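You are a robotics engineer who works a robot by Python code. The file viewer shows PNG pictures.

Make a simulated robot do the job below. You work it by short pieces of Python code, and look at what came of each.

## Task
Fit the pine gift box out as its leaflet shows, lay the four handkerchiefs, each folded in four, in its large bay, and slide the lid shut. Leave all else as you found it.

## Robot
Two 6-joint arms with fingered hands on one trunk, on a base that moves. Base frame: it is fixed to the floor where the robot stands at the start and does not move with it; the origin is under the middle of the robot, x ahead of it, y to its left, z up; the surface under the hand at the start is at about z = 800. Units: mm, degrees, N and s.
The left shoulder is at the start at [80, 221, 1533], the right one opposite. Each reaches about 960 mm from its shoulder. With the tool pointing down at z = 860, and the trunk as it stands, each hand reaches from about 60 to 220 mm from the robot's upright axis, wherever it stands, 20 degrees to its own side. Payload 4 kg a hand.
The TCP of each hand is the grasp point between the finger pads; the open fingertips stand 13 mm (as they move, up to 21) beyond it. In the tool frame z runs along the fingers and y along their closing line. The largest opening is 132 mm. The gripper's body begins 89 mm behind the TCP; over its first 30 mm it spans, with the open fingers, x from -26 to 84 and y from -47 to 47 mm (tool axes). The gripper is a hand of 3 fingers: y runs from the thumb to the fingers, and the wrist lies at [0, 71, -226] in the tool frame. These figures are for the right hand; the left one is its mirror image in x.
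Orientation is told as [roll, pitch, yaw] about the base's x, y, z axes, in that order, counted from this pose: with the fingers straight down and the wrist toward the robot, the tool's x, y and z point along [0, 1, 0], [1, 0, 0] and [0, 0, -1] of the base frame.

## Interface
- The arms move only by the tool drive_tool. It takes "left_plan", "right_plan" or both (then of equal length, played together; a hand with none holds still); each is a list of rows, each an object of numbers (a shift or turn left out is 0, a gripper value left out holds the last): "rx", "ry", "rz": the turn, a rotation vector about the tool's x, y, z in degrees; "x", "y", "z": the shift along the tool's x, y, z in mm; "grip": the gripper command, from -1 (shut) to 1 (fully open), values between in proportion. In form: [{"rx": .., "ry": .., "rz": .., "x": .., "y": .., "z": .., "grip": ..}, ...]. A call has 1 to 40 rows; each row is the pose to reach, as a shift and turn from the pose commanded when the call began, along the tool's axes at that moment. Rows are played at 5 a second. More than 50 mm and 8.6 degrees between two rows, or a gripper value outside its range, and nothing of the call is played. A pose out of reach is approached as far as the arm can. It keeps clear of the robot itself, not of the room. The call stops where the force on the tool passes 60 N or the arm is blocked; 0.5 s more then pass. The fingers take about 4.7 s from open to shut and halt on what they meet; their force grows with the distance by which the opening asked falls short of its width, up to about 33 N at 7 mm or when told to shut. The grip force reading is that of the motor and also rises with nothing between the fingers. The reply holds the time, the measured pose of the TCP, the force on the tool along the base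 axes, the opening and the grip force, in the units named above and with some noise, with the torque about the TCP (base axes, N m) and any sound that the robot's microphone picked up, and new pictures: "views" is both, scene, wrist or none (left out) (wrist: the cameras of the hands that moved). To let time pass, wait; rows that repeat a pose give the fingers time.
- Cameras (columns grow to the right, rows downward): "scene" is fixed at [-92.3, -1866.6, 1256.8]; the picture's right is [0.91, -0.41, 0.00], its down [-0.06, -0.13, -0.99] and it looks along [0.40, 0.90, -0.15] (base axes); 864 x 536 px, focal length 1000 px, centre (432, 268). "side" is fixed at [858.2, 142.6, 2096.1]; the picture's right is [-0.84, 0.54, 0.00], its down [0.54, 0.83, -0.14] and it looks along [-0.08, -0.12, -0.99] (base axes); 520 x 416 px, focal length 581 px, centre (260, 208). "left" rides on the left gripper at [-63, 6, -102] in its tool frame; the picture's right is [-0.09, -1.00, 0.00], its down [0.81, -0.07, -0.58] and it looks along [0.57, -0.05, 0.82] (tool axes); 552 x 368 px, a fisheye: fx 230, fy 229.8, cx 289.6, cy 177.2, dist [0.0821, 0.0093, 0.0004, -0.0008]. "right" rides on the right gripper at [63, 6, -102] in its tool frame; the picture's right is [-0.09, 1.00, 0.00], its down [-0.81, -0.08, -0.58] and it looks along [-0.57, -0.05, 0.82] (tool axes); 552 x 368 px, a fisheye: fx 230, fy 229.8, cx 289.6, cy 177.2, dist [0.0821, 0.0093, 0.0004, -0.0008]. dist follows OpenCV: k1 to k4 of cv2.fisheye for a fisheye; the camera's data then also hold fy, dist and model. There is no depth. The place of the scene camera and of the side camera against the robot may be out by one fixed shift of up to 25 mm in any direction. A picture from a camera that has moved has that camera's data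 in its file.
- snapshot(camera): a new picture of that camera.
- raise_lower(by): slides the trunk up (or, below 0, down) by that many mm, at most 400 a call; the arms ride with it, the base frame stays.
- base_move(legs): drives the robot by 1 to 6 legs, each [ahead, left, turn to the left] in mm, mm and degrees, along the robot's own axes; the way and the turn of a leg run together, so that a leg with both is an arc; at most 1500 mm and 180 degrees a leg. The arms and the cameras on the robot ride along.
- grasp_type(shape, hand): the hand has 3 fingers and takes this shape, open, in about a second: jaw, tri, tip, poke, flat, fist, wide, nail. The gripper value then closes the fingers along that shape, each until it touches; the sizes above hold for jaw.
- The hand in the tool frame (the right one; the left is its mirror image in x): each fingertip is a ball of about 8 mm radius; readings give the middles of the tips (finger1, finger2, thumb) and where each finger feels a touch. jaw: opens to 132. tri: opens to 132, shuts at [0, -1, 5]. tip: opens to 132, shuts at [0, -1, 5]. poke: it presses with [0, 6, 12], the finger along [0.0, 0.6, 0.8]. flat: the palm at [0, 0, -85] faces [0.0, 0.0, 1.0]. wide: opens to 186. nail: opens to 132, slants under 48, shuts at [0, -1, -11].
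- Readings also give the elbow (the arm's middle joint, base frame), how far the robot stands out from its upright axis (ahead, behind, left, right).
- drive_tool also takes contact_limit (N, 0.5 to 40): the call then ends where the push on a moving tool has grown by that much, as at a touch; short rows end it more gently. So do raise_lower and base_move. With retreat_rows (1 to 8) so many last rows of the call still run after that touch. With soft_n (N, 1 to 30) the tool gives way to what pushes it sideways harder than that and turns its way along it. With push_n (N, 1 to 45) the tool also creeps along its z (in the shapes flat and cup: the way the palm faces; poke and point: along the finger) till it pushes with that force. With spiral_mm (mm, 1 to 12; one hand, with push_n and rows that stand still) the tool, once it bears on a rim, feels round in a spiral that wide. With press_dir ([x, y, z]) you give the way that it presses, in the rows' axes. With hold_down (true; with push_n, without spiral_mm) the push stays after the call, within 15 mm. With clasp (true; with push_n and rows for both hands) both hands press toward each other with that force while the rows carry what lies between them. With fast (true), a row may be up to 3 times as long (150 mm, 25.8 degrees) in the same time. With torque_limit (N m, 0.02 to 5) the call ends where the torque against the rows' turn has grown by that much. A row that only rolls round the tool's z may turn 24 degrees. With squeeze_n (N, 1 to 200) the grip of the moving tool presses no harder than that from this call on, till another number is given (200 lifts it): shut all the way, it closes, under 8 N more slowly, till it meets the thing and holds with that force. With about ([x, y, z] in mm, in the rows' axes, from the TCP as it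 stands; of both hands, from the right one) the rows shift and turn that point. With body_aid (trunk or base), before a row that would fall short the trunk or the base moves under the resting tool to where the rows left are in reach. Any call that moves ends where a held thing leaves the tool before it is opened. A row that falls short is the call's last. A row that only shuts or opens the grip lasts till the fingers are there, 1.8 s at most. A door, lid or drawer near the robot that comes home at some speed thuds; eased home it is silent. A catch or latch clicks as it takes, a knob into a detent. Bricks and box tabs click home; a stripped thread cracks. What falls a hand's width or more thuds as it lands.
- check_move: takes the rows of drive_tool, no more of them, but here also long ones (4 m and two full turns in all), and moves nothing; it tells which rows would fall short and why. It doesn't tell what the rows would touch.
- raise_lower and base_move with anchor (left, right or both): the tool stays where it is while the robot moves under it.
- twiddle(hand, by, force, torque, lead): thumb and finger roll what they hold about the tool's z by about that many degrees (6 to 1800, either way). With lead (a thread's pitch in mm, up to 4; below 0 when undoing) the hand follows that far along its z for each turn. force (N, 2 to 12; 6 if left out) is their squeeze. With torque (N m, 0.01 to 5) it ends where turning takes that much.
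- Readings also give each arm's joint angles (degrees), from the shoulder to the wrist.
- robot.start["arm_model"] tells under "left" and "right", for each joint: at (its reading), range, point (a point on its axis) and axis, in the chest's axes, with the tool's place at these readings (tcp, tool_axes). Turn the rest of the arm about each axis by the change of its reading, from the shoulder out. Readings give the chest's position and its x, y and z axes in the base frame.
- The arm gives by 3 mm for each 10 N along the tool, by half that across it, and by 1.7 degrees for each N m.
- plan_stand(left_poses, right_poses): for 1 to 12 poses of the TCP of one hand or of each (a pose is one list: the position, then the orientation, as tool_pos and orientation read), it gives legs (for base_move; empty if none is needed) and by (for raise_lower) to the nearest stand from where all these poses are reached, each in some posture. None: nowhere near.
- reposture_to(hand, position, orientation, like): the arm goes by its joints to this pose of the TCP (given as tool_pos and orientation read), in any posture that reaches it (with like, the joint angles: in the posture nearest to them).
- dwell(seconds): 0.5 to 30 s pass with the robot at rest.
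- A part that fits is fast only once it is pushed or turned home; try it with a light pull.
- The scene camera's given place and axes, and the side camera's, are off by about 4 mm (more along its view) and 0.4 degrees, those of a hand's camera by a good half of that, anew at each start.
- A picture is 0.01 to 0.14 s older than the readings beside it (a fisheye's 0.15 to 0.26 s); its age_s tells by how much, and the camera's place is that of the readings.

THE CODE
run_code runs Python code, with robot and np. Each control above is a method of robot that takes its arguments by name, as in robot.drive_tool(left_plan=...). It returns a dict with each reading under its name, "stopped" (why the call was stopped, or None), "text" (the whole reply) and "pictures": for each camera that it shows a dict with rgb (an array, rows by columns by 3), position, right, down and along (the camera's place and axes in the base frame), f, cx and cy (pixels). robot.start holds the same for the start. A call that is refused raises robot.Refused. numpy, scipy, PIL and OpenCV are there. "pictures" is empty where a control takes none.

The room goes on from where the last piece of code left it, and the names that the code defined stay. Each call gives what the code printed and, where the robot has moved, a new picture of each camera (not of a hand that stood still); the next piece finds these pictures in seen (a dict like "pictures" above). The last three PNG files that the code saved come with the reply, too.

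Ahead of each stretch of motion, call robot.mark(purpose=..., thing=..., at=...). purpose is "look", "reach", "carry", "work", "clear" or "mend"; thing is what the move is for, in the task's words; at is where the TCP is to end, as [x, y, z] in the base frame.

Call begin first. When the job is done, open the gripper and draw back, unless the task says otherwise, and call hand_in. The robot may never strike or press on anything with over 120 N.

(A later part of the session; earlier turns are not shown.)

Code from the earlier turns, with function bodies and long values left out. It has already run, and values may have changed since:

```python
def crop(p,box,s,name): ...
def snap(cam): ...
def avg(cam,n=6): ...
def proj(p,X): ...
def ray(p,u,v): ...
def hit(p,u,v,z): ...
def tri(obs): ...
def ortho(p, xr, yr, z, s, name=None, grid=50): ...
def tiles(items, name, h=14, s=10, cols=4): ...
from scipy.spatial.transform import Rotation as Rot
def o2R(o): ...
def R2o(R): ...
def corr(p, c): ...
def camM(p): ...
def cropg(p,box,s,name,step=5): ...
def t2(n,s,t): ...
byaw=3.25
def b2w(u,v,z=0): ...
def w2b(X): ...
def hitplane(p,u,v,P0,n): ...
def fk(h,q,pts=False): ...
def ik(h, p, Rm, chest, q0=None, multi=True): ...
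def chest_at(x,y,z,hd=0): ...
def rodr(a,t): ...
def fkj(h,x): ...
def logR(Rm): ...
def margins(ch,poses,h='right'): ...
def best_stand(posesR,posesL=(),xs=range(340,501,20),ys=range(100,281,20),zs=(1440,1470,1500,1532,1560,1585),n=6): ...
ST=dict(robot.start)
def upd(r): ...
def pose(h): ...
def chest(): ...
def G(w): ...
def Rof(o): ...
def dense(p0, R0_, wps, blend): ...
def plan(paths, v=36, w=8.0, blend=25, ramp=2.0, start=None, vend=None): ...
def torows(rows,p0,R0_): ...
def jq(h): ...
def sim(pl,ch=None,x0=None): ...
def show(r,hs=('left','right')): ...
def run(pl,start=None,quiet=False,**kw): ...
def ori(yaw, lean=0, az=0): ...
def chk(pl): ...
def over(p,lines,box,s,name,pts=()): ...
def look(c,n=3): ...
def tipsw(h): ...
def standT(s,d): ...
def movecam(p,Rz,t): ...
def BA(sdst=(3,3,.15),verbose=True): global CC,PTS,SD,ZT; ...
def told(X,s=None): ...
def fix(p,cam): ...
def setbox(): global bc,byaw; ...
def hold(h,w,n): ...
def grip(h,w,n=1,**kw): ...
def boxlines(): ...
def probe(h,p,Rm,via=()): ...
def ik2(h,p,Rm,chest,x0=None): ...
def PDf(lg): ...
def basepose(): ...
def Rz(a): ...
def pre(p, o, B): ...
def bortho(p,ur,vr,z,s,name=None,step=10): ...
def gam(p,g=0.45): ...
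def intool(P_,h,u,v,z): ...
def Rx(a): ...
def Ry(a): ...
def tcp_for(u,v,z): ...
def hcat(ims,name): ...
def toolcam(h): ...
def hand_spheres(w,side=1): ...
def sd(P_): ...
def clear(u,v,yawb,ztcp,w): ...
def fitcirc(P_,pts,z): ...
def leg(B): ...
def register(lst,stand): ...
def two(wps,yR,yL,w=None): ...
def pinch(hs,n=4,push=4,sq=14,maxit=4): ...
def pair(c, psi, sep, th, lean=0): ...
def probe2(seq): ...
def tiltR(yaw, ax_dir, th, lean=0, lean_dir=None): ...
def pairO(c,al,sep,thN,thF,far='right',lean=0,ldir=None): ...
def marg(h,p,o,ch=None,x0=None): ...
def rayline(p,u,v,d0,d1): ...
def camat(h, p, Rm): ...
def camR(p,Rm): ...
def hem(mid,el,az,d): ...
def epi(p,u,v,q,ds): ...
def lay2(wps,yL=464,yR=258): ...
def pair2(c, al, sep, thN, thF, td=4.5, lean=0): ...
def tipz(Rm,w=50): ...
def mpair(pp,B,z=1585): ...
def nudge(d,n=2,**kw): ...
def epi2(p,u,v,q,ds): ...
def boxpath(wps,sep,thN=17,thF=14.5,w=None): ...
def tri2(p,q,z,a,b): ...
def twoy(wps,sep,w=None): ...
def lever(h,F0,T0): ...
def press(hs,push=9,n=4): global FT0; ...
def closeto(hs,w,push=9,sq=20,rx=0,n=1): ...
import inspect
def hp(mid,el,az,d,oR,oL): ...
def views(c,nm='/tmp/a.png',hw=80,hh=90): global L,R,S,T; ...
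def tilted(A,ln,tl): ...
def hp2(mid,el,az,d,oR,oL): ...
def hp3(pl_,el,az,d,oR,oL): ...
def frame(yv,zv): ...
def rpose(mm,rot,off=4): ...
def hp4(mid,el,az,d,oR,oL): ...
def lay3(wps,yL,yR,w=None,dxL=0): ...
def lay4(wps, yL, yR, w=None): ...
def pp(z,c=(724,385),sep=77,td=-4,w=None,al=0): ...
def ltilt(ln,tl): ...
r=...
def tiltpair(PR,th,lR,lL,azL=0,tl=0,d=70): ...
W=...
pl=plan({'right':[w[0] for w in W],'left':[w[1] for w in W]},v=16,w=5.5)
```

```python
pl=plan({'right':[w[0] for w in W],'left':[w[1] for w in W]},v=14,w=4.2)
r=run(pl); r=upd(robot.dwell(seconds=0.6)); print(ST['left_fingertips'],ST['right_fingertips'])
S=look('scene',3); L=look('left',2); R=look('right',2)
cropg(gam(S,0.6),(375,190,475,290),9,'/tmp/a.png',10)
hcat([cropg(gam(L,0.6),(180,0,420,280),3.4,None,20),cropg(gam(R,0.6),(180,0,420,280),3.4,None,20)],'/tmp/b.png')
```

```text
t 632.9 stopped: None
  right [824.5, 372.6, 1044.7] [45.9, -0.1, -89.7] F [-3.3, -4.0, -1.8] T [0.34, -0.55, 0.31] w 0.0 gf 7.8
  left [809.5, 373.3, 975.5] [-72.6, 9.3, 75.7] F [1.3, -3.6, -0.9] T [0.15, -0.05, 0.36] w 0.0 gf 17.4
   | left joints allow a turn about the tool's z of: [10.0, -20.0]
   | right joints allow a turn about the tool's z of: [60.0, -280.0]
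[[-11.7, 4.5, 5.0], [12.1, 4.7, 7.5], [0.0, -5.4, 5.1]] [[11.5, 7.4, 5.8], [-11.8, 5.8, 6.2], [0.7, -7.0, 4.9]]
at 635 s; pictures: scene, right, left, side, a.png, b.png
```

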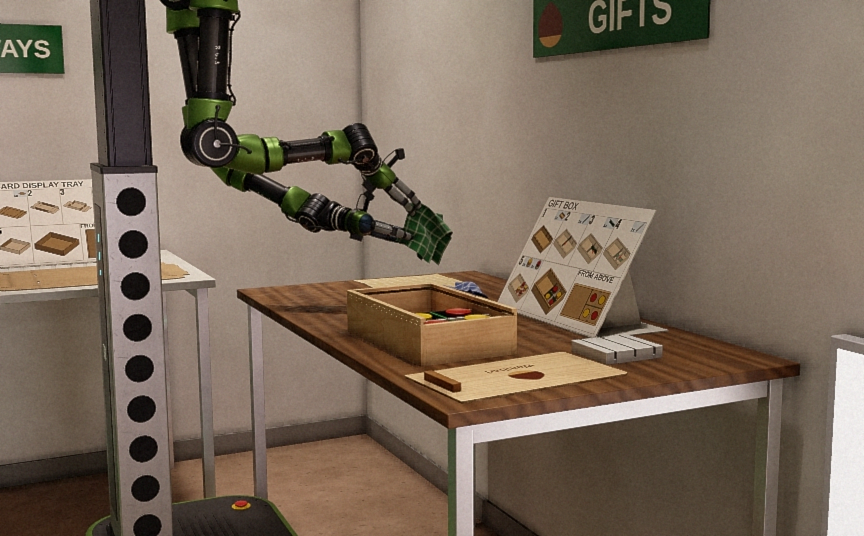

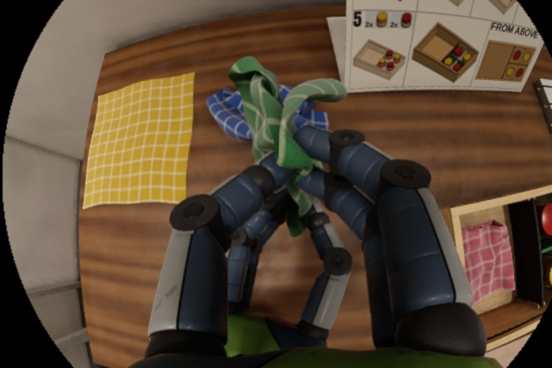

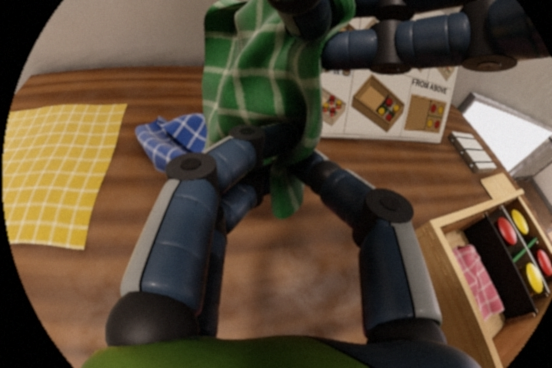

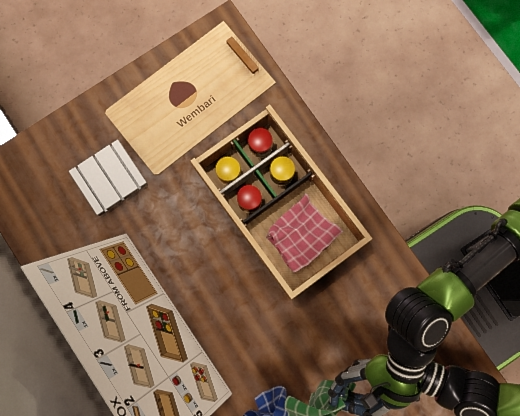

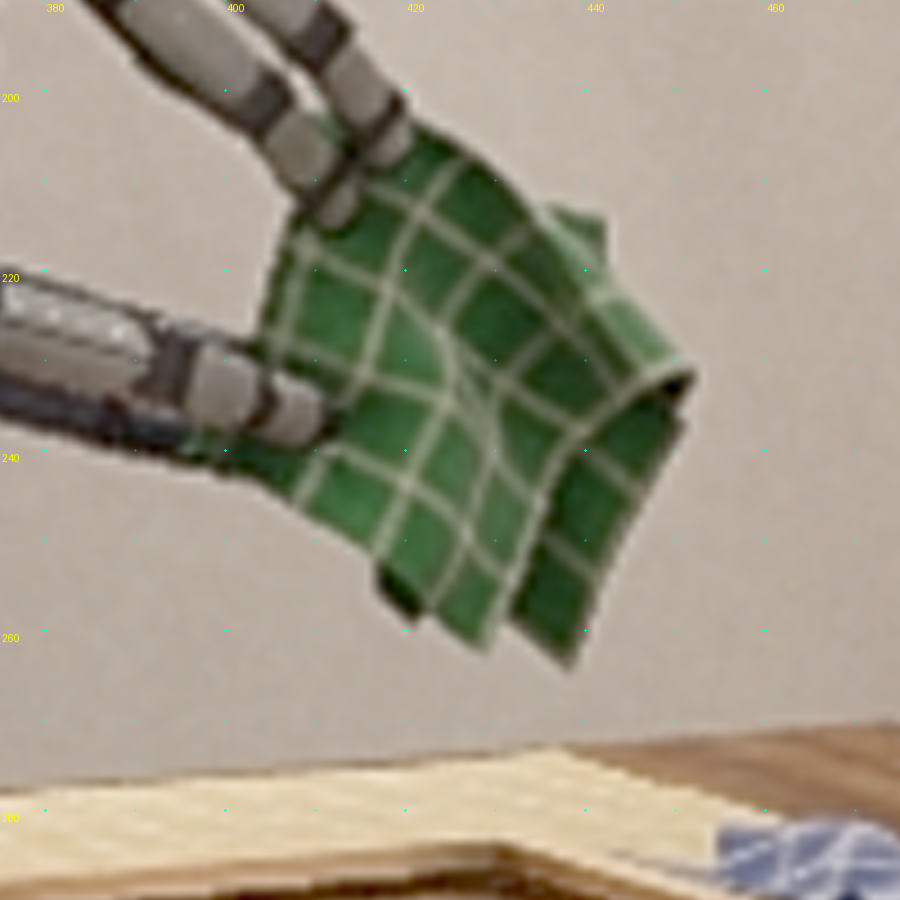

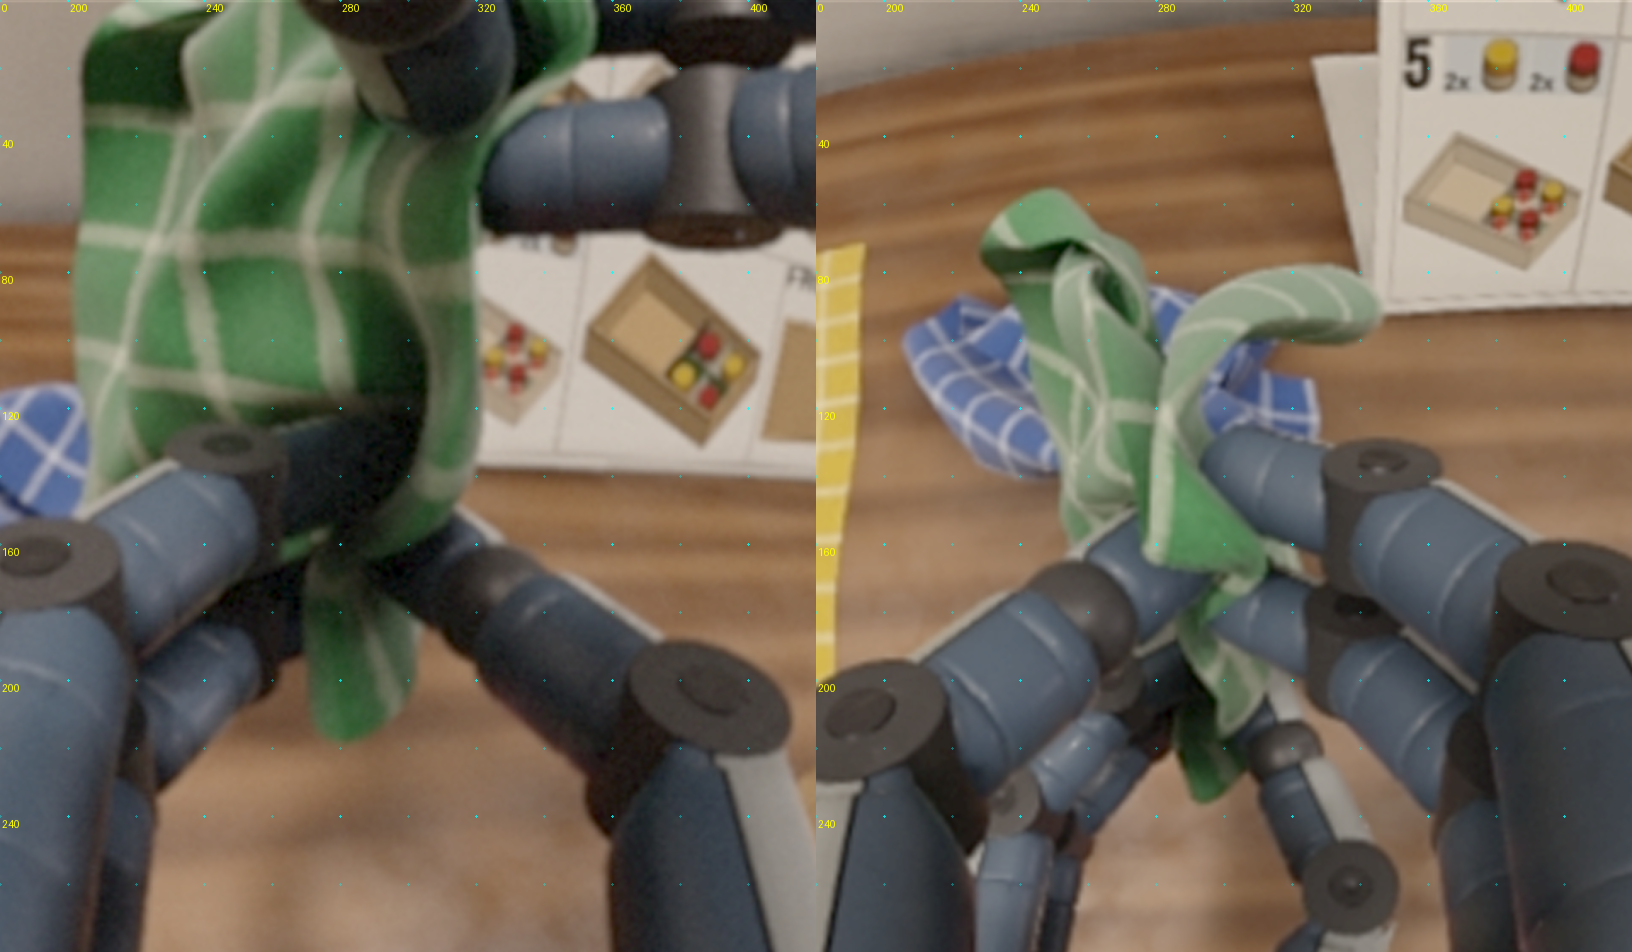

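```python
r=upd(robot.drive_tool(left_plan=[{'grip':G(26)},{'z':5,'grip':G(26)},{'z':10,'grip':G(26)}])); show(r,['left'])
r=upd(robot.dwell(seconds=0.6))
S=look('scene',3); L=look('left',2); R=look('right',2)
cropg(gam(S,0.6),(375,190,475,290),9,'/tmp/a.png',10)
hcat([cropg(gam(L,0.6),(180,0,420,280),3.4,None,20),cropg(gam(R,0.6),(180,0,420,280),3.4,None,20)],'/tmp/b.png')
print([np.round(np.ravel(proj(S,t)),1) for t in tipsw('left')],ST['right_fingertips'])
```

```text
t 636.5 stopped: None
  left [818.1, 369.6, 972.6] [-72.7, 9.3, 75.7] F [1.5, -3.4, -1.1] T [0.13, -0.06, 0.33] w 25.9 gf 0.1
   | left joints allow a turn about the tool's z of: [10.0, -20.0]
[array([411.1, 233.9]), array([408.8, 243. ]), array([412.4, 237.5])] [[11.5, 7.4, 5.8], [-11.8, 5.8, 6.2], [0.7, -7.0, 4.9]]
at 637 s; pictures: scene, left, side, a.png, b.png
```

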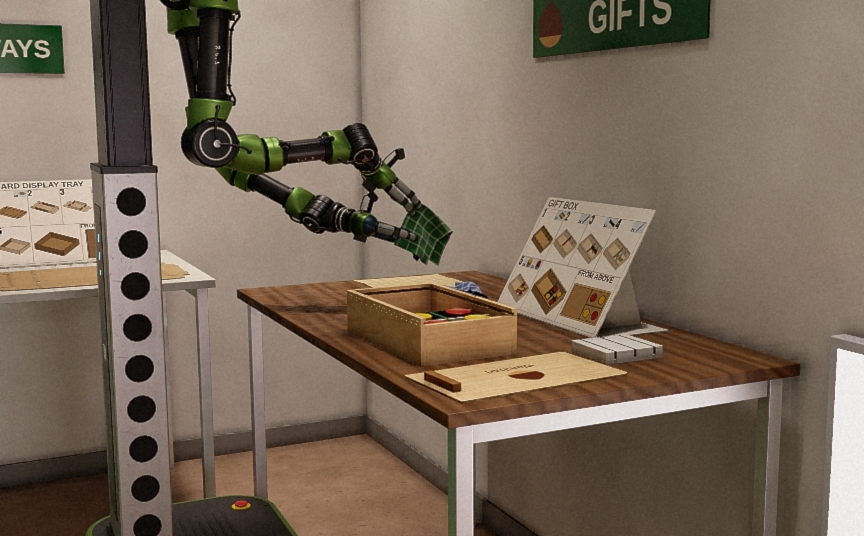

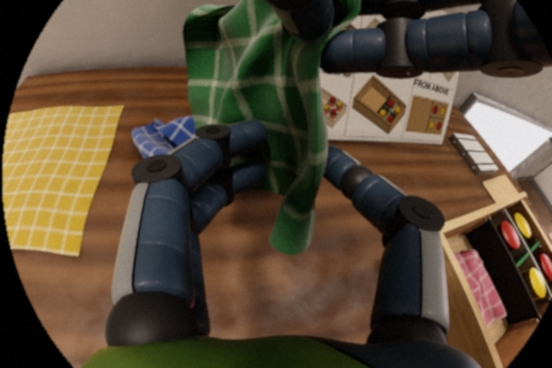

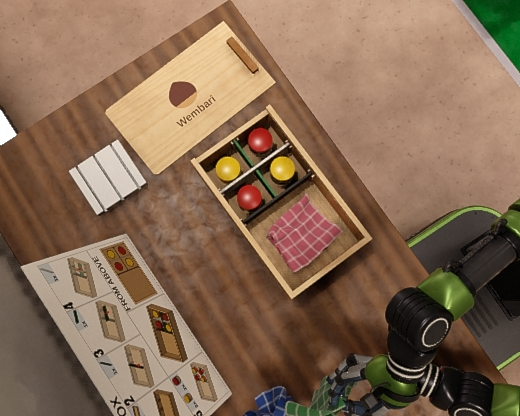

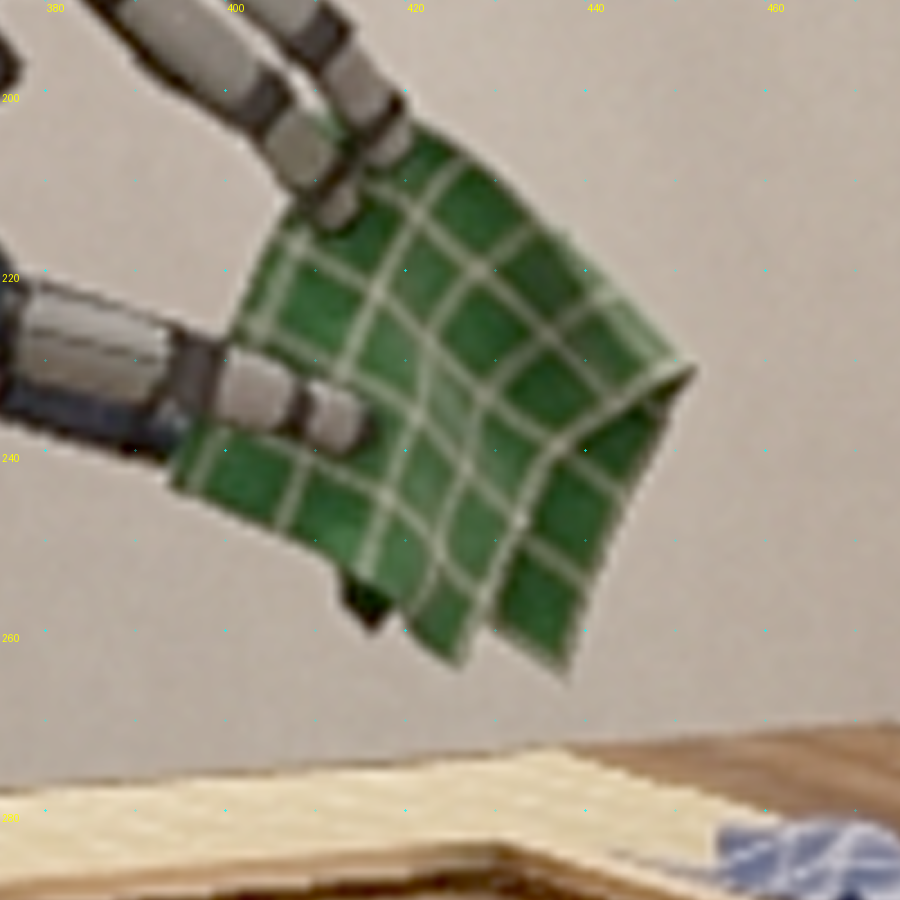

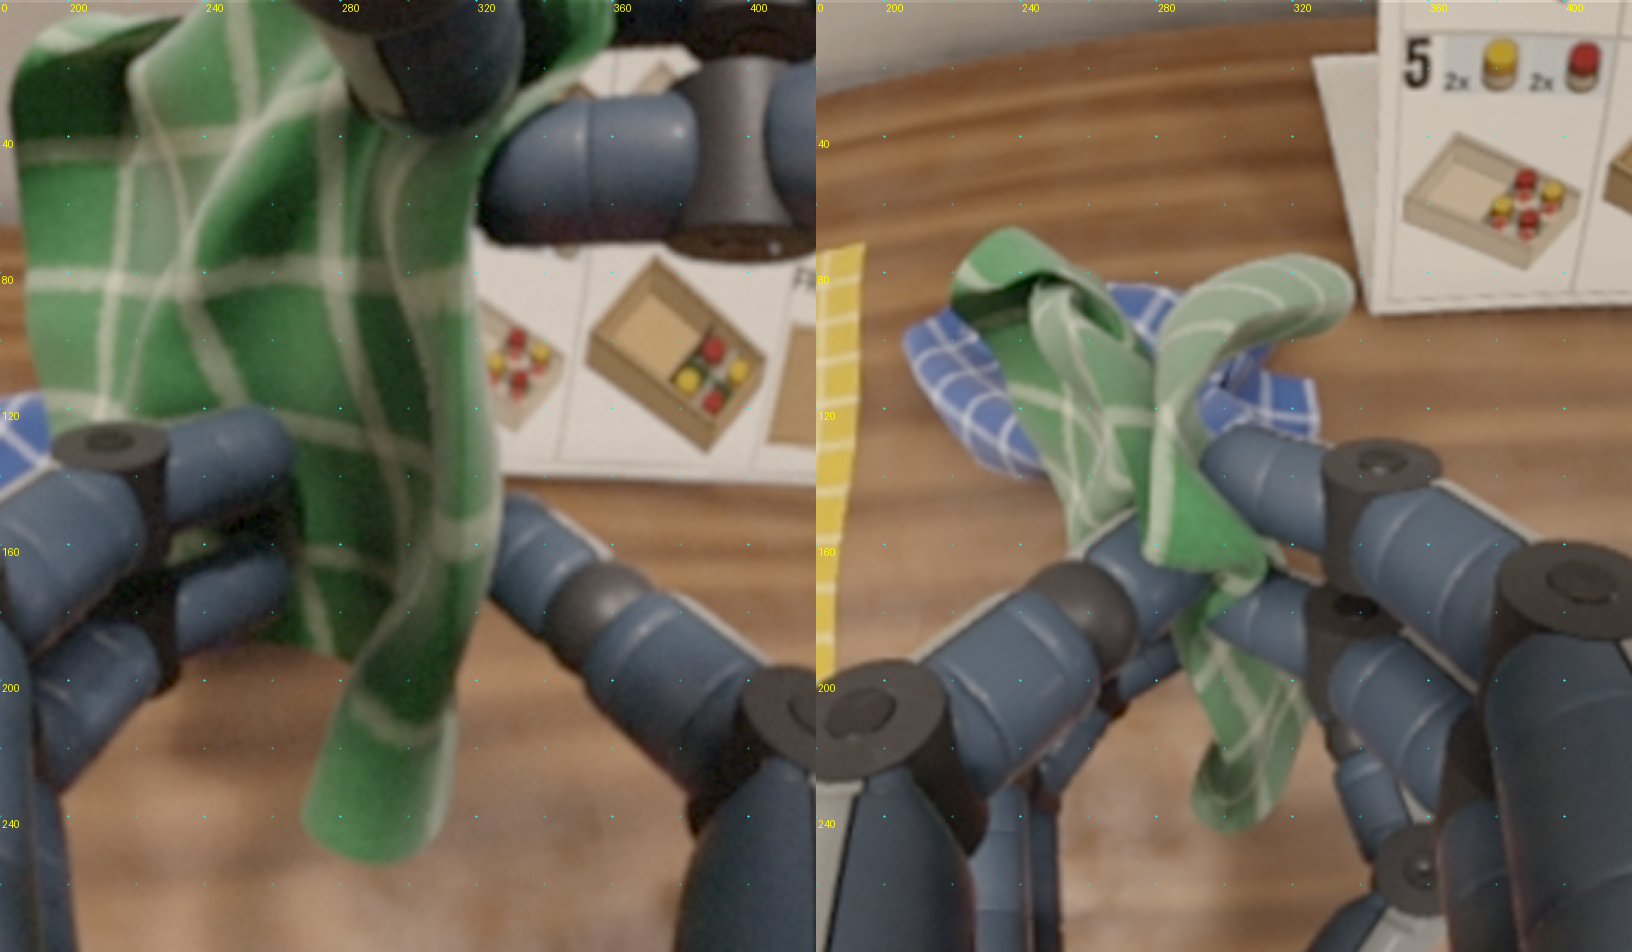

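```python
r=upd(robot.drive_tool(left_plan=[{'grip':-1}]*3,squeeze_n=18)); show(r,['left']); print(ST['left_fingertips'])
pR,oR=pose('right'); pL,oL=pose('left'); dd=(pR+oR[:,2]*4.5)-(pL+oL[:,2]*4.5); print(dd,np.linalg.norm(dd),np.degrees(np.arctan2(dd[2],dd[0])))
d0=np.linalg.norm(dd)
W=[tiltpair((802,372,1040),64,26,52,-9,12,d=d0-1),tiltpair((775,372,1040),42,6,34,-4,8,d=d0-2),tiltpair((750,372,1040),22,-13,18,0,0,d=d0-2)]
pl=plan({'right':[w[0] for w in W],'left':[w[1] for w in W]},v=14,w=4.2)
robot.mark(purpose='carry',thing='green handkerchief',at=[750,372,1044])
if chk(pl):
    r=run(pl); r=upd(robot.dwell(seconds=0.5)); print(ST['left_fingertips'],ST['right_fingertips'])
    S=look('scene',3); L=look('left',2); R=look('right',2)
    cropg(gam(S,0.6),(320,190,420,290),9,'/tmp/a.png',10)
    hcat([cropg(gam(L,0.6),(180,0,420,280),3.4,None,20),cropg(gam(R,0.6),(180,0,420,280),3.4,None,20)],'/tmp/b.png')
```

```text
t 639.6 stopped: None
  left [818.0, 369.8, 972.5] [-72.6, 9.3, 75.7] F [1.5, -3.4, -0.8] T [0.13, -0.04, 0.33] w 0.0 gf 17.6
   | left_mean force: [1.64, -3.43, -0.89]
   | right_mean force: [-3.26, -3.96, -1.77]
   | left joints allow a turn about the tool's z of: [10.0, -20.0]
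[[-12.5, 5.6, 6.3], [11.8, 4.9, 7.3], [-0.1, -8.3, 5.2]]
[ 5.62  3.98 70.5 ] 70.83245187035553 85.43857784166384
right 17 rows; margins [19, 20, 21, 22, 23, 25, 26, 28, 25, 21, 18, 15, 12, 10, 7, 6, 5] end [  -3.    9.   94.   43. -108.  110.] max dj 4
left 17 rows; margins [28, 32, 30, 29, 28, 26, 26, 25, 25, 25, 26, 26, 27, 28, 29, 30, 31] end [-48.  -1. 101.  17. -60. 128.] max dj 20
every row is in reach
t 644.3 stopped: None
  right [751.0, 372.3, 1044.8] [-13.1, 0.0, -90.1] F [1.7, 1.7, 0.4] T [-0.26, 0.26, 0.13] w 0.0 gf 7.8
  left [685.6, 372.6, 1018.3] [-18.0, 0.2, 89.9] F [1.3, -0.5, -0.4] T [0.09, 0.19, -0.03] w 0.0 gf 18.4
   | left joints allow a turn about the tool's z of: [80.0, -30.0]
   | right joints allow a turn about the tool's z of: [70.0, -10.0]
[[-12.5, 5.6, 6.3], [11.8, 4.9, 7.3], [-0.1, -8.3, 5.2]] [[11.5, 8.5, 6.4], [-11.8, 5.8, 6.2], [0.7, -7.0, 4.9]]
at 648 s; pictures: scene, right, left, side, a.png, b.png
```

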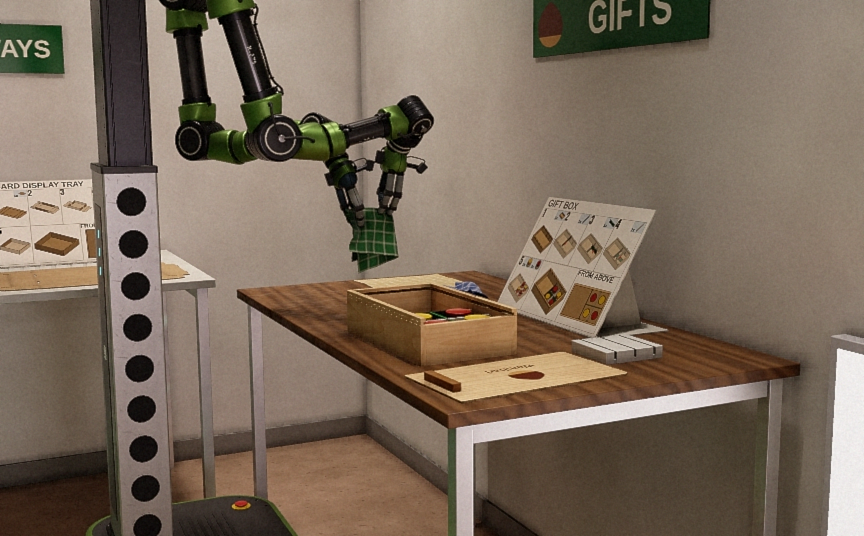

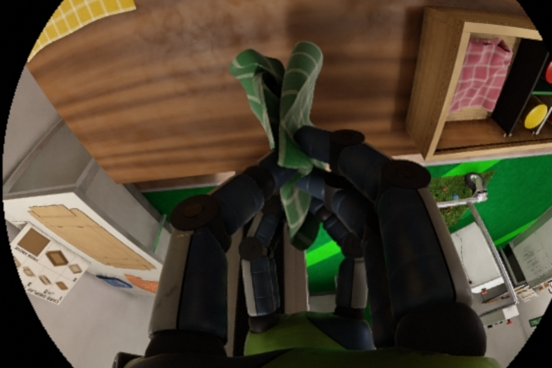

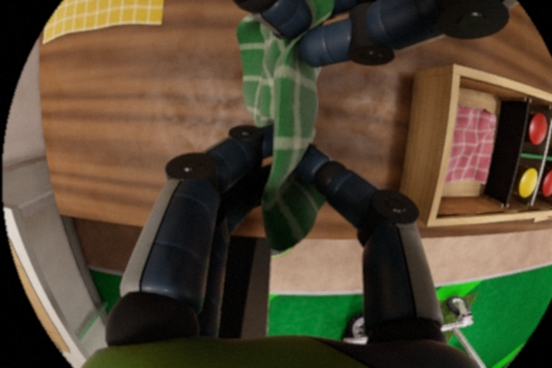

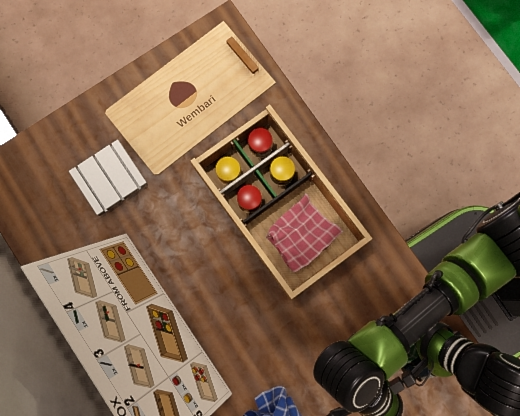

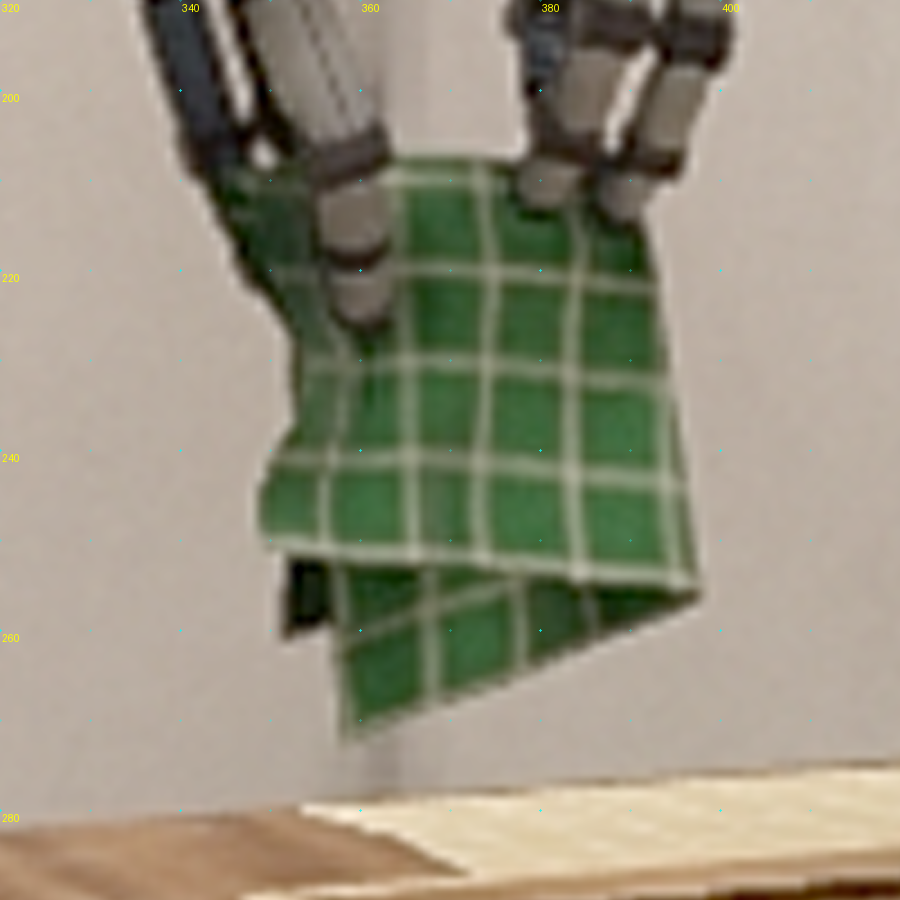

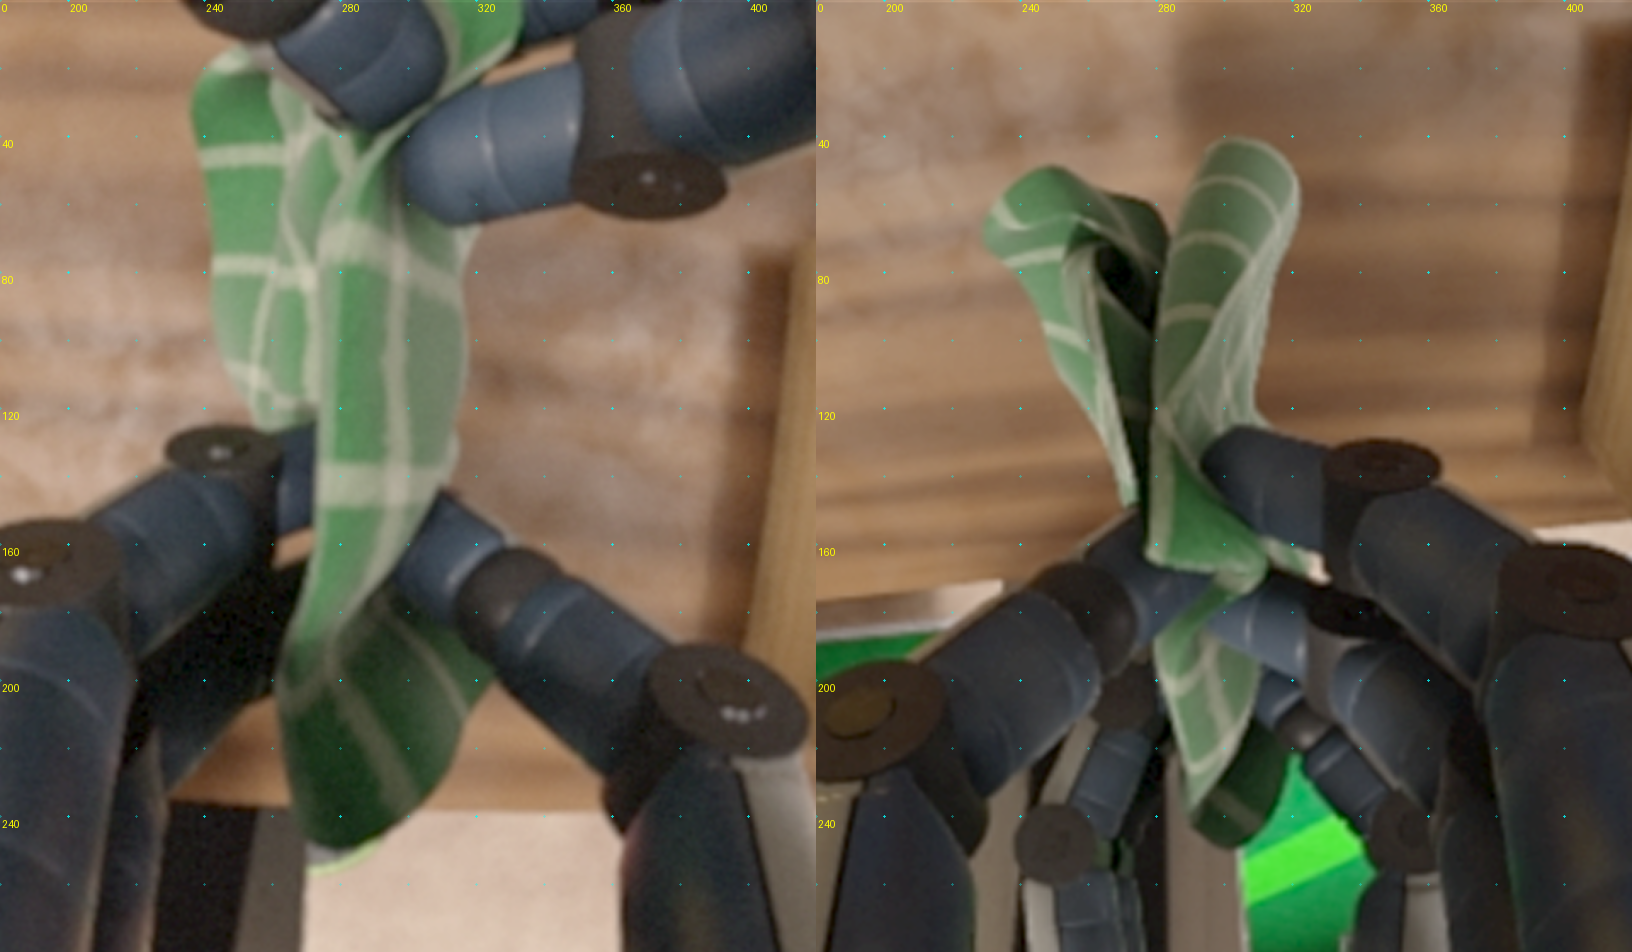

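```python
S=look('scene',14)
im=cropg(gam(S,0.45),(342,238,404,278),28,'/tmp/a.png',10)
R=look('right',6); cropg(gam(R,0.5),(220,30,340,180),6.5,'/tmp/b.png',10)
```

```text
at 658 s; pictures: a.png, b.png
```

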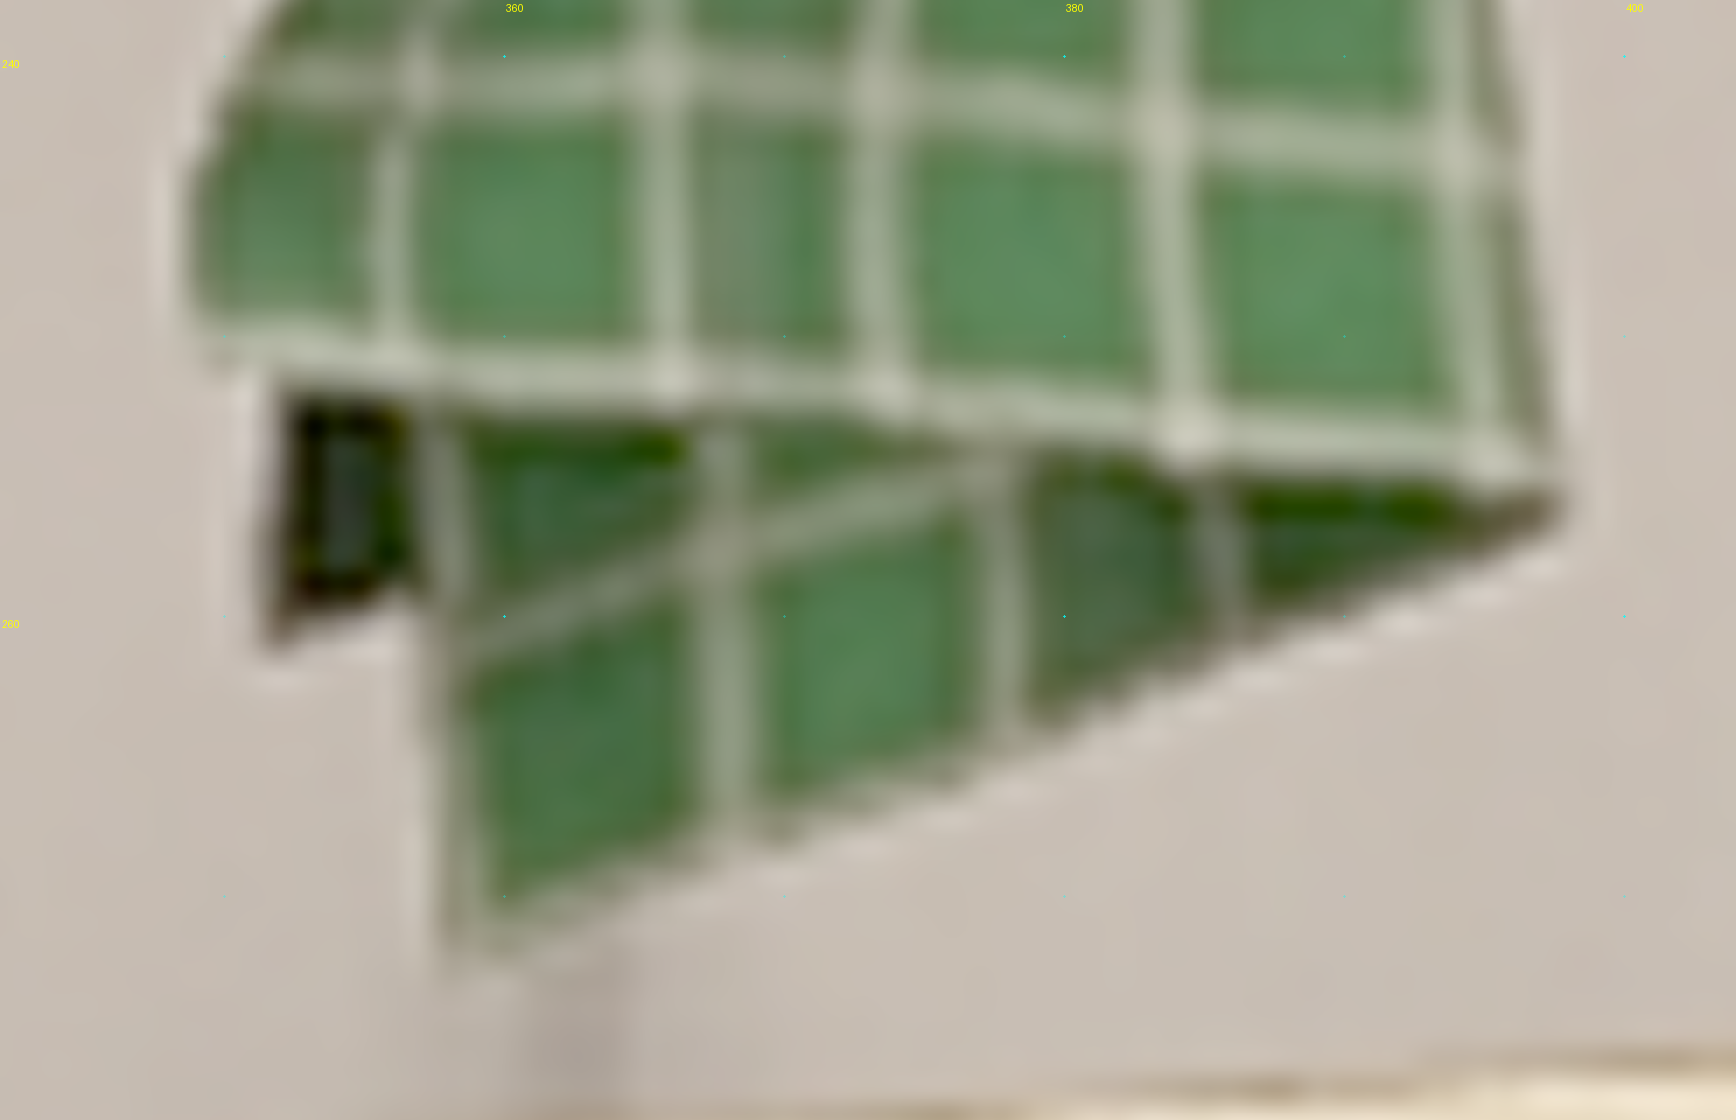

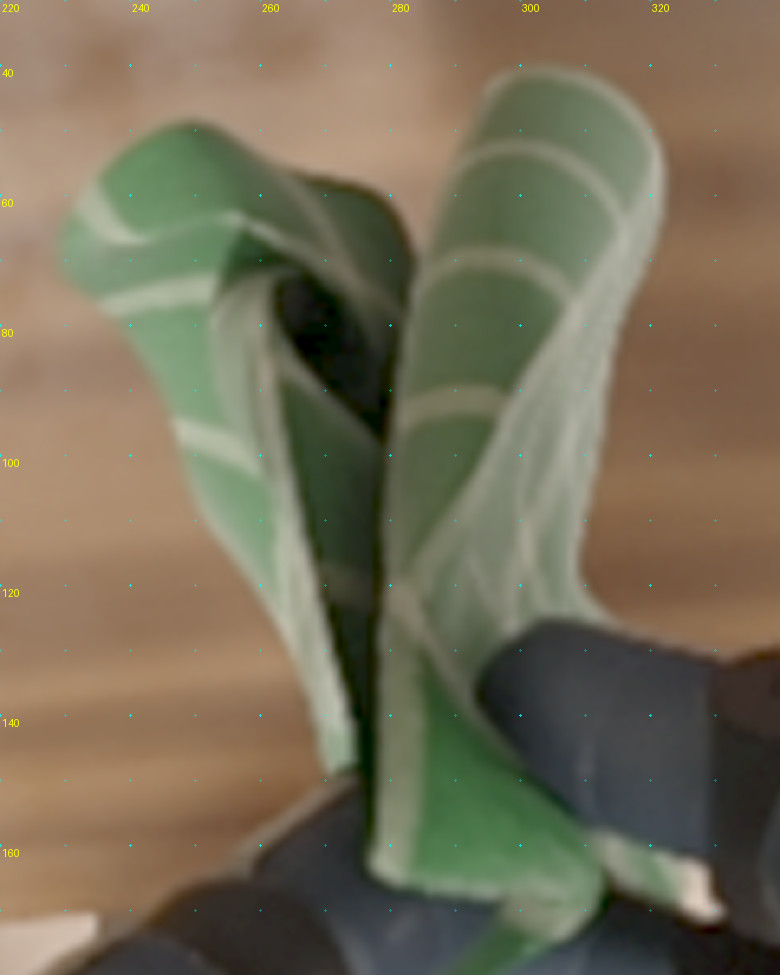

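```python
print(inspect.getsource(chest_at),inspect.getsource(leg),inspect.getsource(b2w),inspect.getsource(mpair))
def bp2(wps,sep=66,thN=18,thF=13,w=None):
    # u,v,z,lean of the right hand; dv,dz of the left against it
    out={'right':[],'left':[]}
    for u,v,z,ln,dv,dz in wps:
        a=pair2(b2w(u,v,z),byaw,sep,thN,thF,td=0,lean=ln)[0]; b=pair2(b2w(u,v+dv,z+dz),byaw,sep,thN,thF,td=0,lean=ln)[1]
        out['right'].append((a[0],a[1],w)); out['left'].append((b[0],b[1],w))
    return out
WP=[(6,-60,990,0,0,-24),(6,0,958,0,-8,-20),(6,50,936,0,-12,-15),(6,92,900,6,-12,-8),(6,120,864,12,-12,-3)]
P_=bp2(WP)
for by in (120,150,180,204):
    ch=chest_at(286,by,1585,0)
    print(by,[(marg('right',*a[:2],ch),marg('left',*b[:2],ch)) for a,b in zip(P_['right'],P_['left'])])
print(P_['right'][-1][1][:,2],basepose(),chest())
```

```text
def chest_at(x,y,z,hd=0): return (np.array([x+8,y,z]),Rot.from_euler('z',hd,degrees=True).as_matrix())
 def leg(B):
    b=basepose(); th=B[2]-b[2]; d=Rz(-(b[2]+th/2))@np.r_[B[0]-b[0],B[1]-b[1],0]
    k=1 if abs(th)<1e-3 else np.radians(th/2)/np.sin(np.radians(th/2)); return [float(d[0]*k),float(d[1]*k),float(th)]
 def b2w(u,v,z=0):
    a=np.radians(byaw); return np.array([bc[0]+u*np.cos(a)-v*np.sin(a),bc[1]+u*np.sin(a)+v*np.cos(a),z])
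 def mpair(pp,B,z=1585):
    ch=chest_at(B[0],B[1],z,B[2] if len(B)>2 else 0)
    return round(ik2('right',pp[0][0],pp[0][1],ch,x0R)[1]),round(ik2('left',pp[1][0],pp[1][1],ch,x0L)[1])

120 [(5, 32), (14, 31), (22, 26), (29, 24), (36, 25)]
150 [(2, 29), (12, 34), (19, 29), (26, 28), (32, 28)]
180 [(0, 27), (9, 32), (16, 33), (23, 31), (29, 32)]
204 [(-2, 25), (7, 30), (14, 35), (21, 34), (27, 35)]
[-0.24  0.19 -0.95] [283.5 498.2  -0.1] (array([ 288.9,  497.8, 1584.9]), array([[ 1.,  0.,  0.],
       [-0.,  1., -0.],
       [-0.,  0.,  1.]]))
at 658 s; pictures: none, as the robot has not moved
```

```python
robot.mark(purpose='carry',thing='green handkerchief',at=[float(x) for x in b2w(47,120,864)])
r=upd(robot.base_move(legs=[leg([286,135,0])])); show(r); r=upd(robot.dwell(seconds=0.5)); print(basepose(),ST['left_fingertips'],ST['right_fingertips'])
print(w2b(pose('right')[0]),w2b(pose('left')[0]))
WP=[(14,-35,1005,0,0,-25),(14,-58,978,0,0,-24),(14,0,956,0,-8,-20),(14,50,936,0,-12,-15)]
pl=plan(bp2(WP),v=[20,14,14,14],w=5); ok=chk(pl)
S=look('scene',3); cropg(gam(S,0.6),(350,190,500,350),6,'/tmp/a.png',10)
```

```text
t 660.6 stopped: None
  left [688.9, 8.6, 1018.9] [-18.0, 0.3, 90.2] F [0.7, -0.8, -0.5] T [0.13, 0.1, 0.0] w 0.0 gf 17.8
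  right [754.5, 7.3, 1045.0] [-13.0, -0.1, -89.8] F [2.4, 0.0, 0.3] T [0.0, 0.37, 0.08] w 0.0 gf 7.9
[289.8 130.3   0.4] [[-12.5, 5.6, 6.3], [11.8, 4.9, 7.3], [-0.1, -8.3, 5.2]] [[11.5, 8.5, 6.4], [-11.8, 5.8, 6.2], [0.7, -7.0, 4.9]]
[  53.65    4.73 1044.7 ] [ -11.58    9.58 1018.8 ]
right 16 rows; margins [5, 5, 5, 5, 5, 6, 7, 9, 11, 13, 14, 16, 18, 19, 21, 21] end [ -9.  10.  75.  41. -92. 100.] max dj 3
left 16 rows; margins [31, 32, 33, 35, 34, 34, 35, 36, 35, 34, 33, 31, 30, 29, 28, 28] end [-46.  -4.  88.  20. -45. 123.] max dj 4
every row is in reach
at 663 s; pictures: scene, right, left, side, a.png
```

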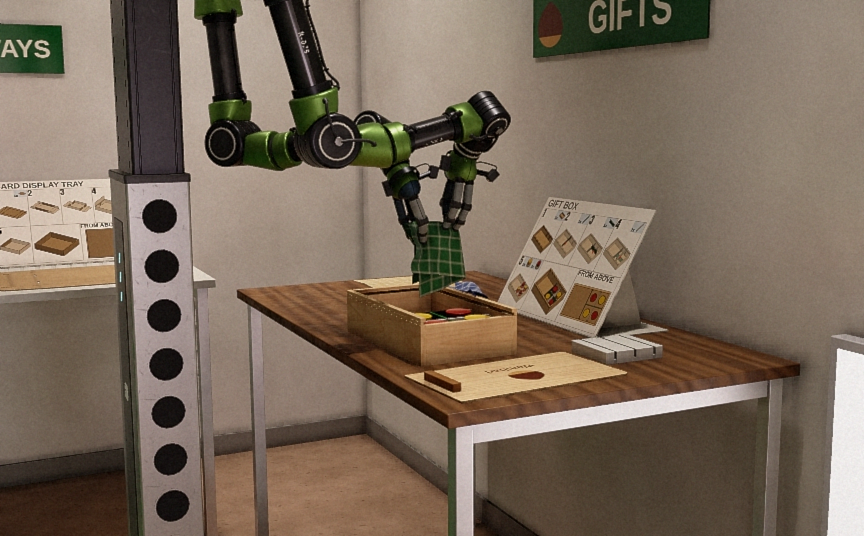

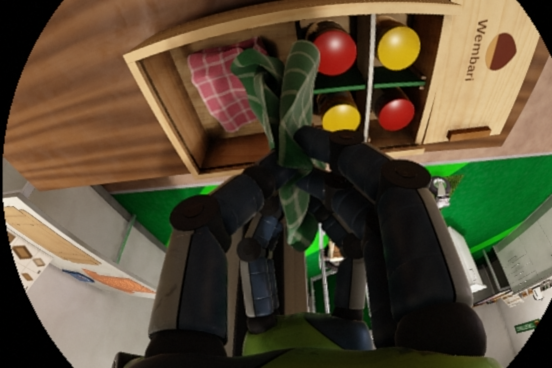

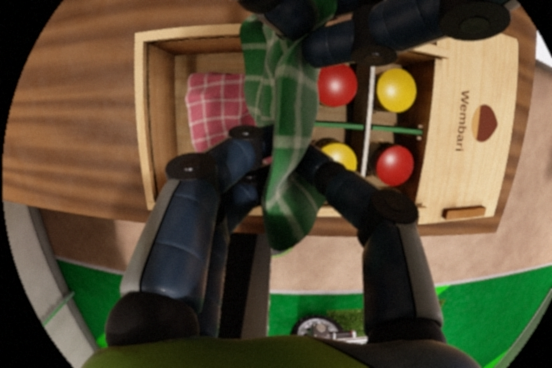

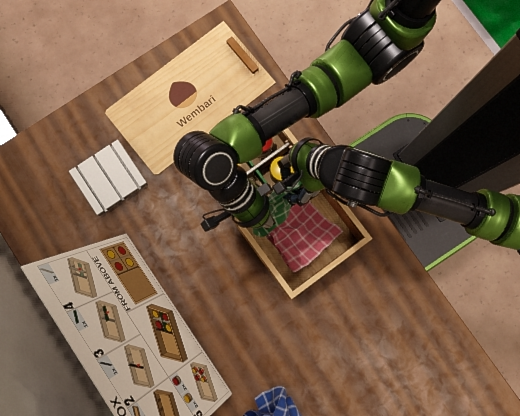

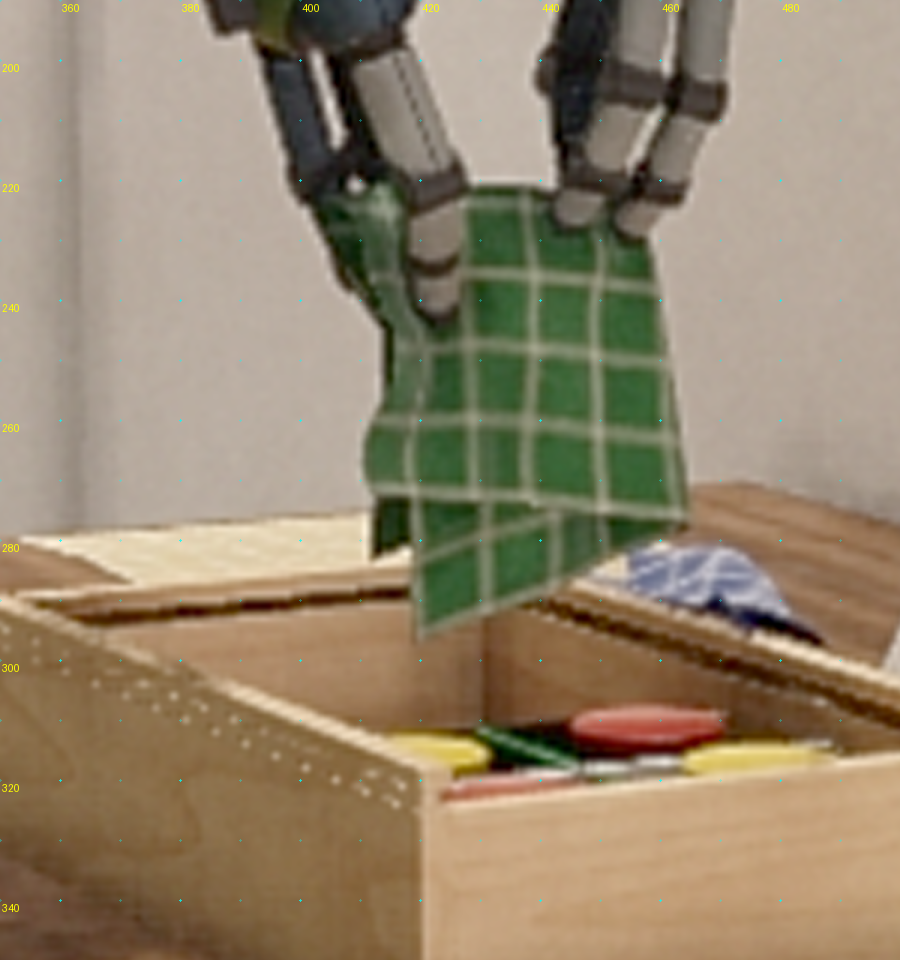

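```python
r=run(pl); print(ST['left_fingertips'],ST['right_fingertips'])
S=look('scene',3); L=look('left',2); R=look('right',2)
cropg(gam(S,0.6),(370,220,490,340),7.5,'/tmp/a.png',10)
hcat([cropg(gam(L,0.6),(150,0,450,280),3.1,None,20),cropg(gam(R,0.6),(150,0,450,280),3.1,None,20)],'/tmp/b.png')
```

```text
t 669.6 stopped: None
  right [745.1, 50.4, 936.6] [-12.8, -0.1, -87.0] F [0.2, 0.3, 0.9] T [-0.18, 0.23, 0.12] w 0.0 gf 8.6
  left [680.4, 34.4, 921.1] [-17.9, 0.0, 93.0] F [1.7, -0.3, -0.4] T [0.18, 0.08, 0.04] w 0.0 gf 18.7
   | left joints allow a turn about the tool's z of: [80.0, -20.0]
   | right joints allow a turn about the tool's z of: [60.0, -40.0]
[[-12.5, 5.6, 6.3], [11.8, 4.9, 7.3], [-0.1, -8.3, 5.2]] [[11.5, 8.5, 6.4], [-11.8, 5.8, 6.2], [0.7, -7.0, 4.9]]
at 671 s; pictures: scene, right, left, side, a.png, b.png
```

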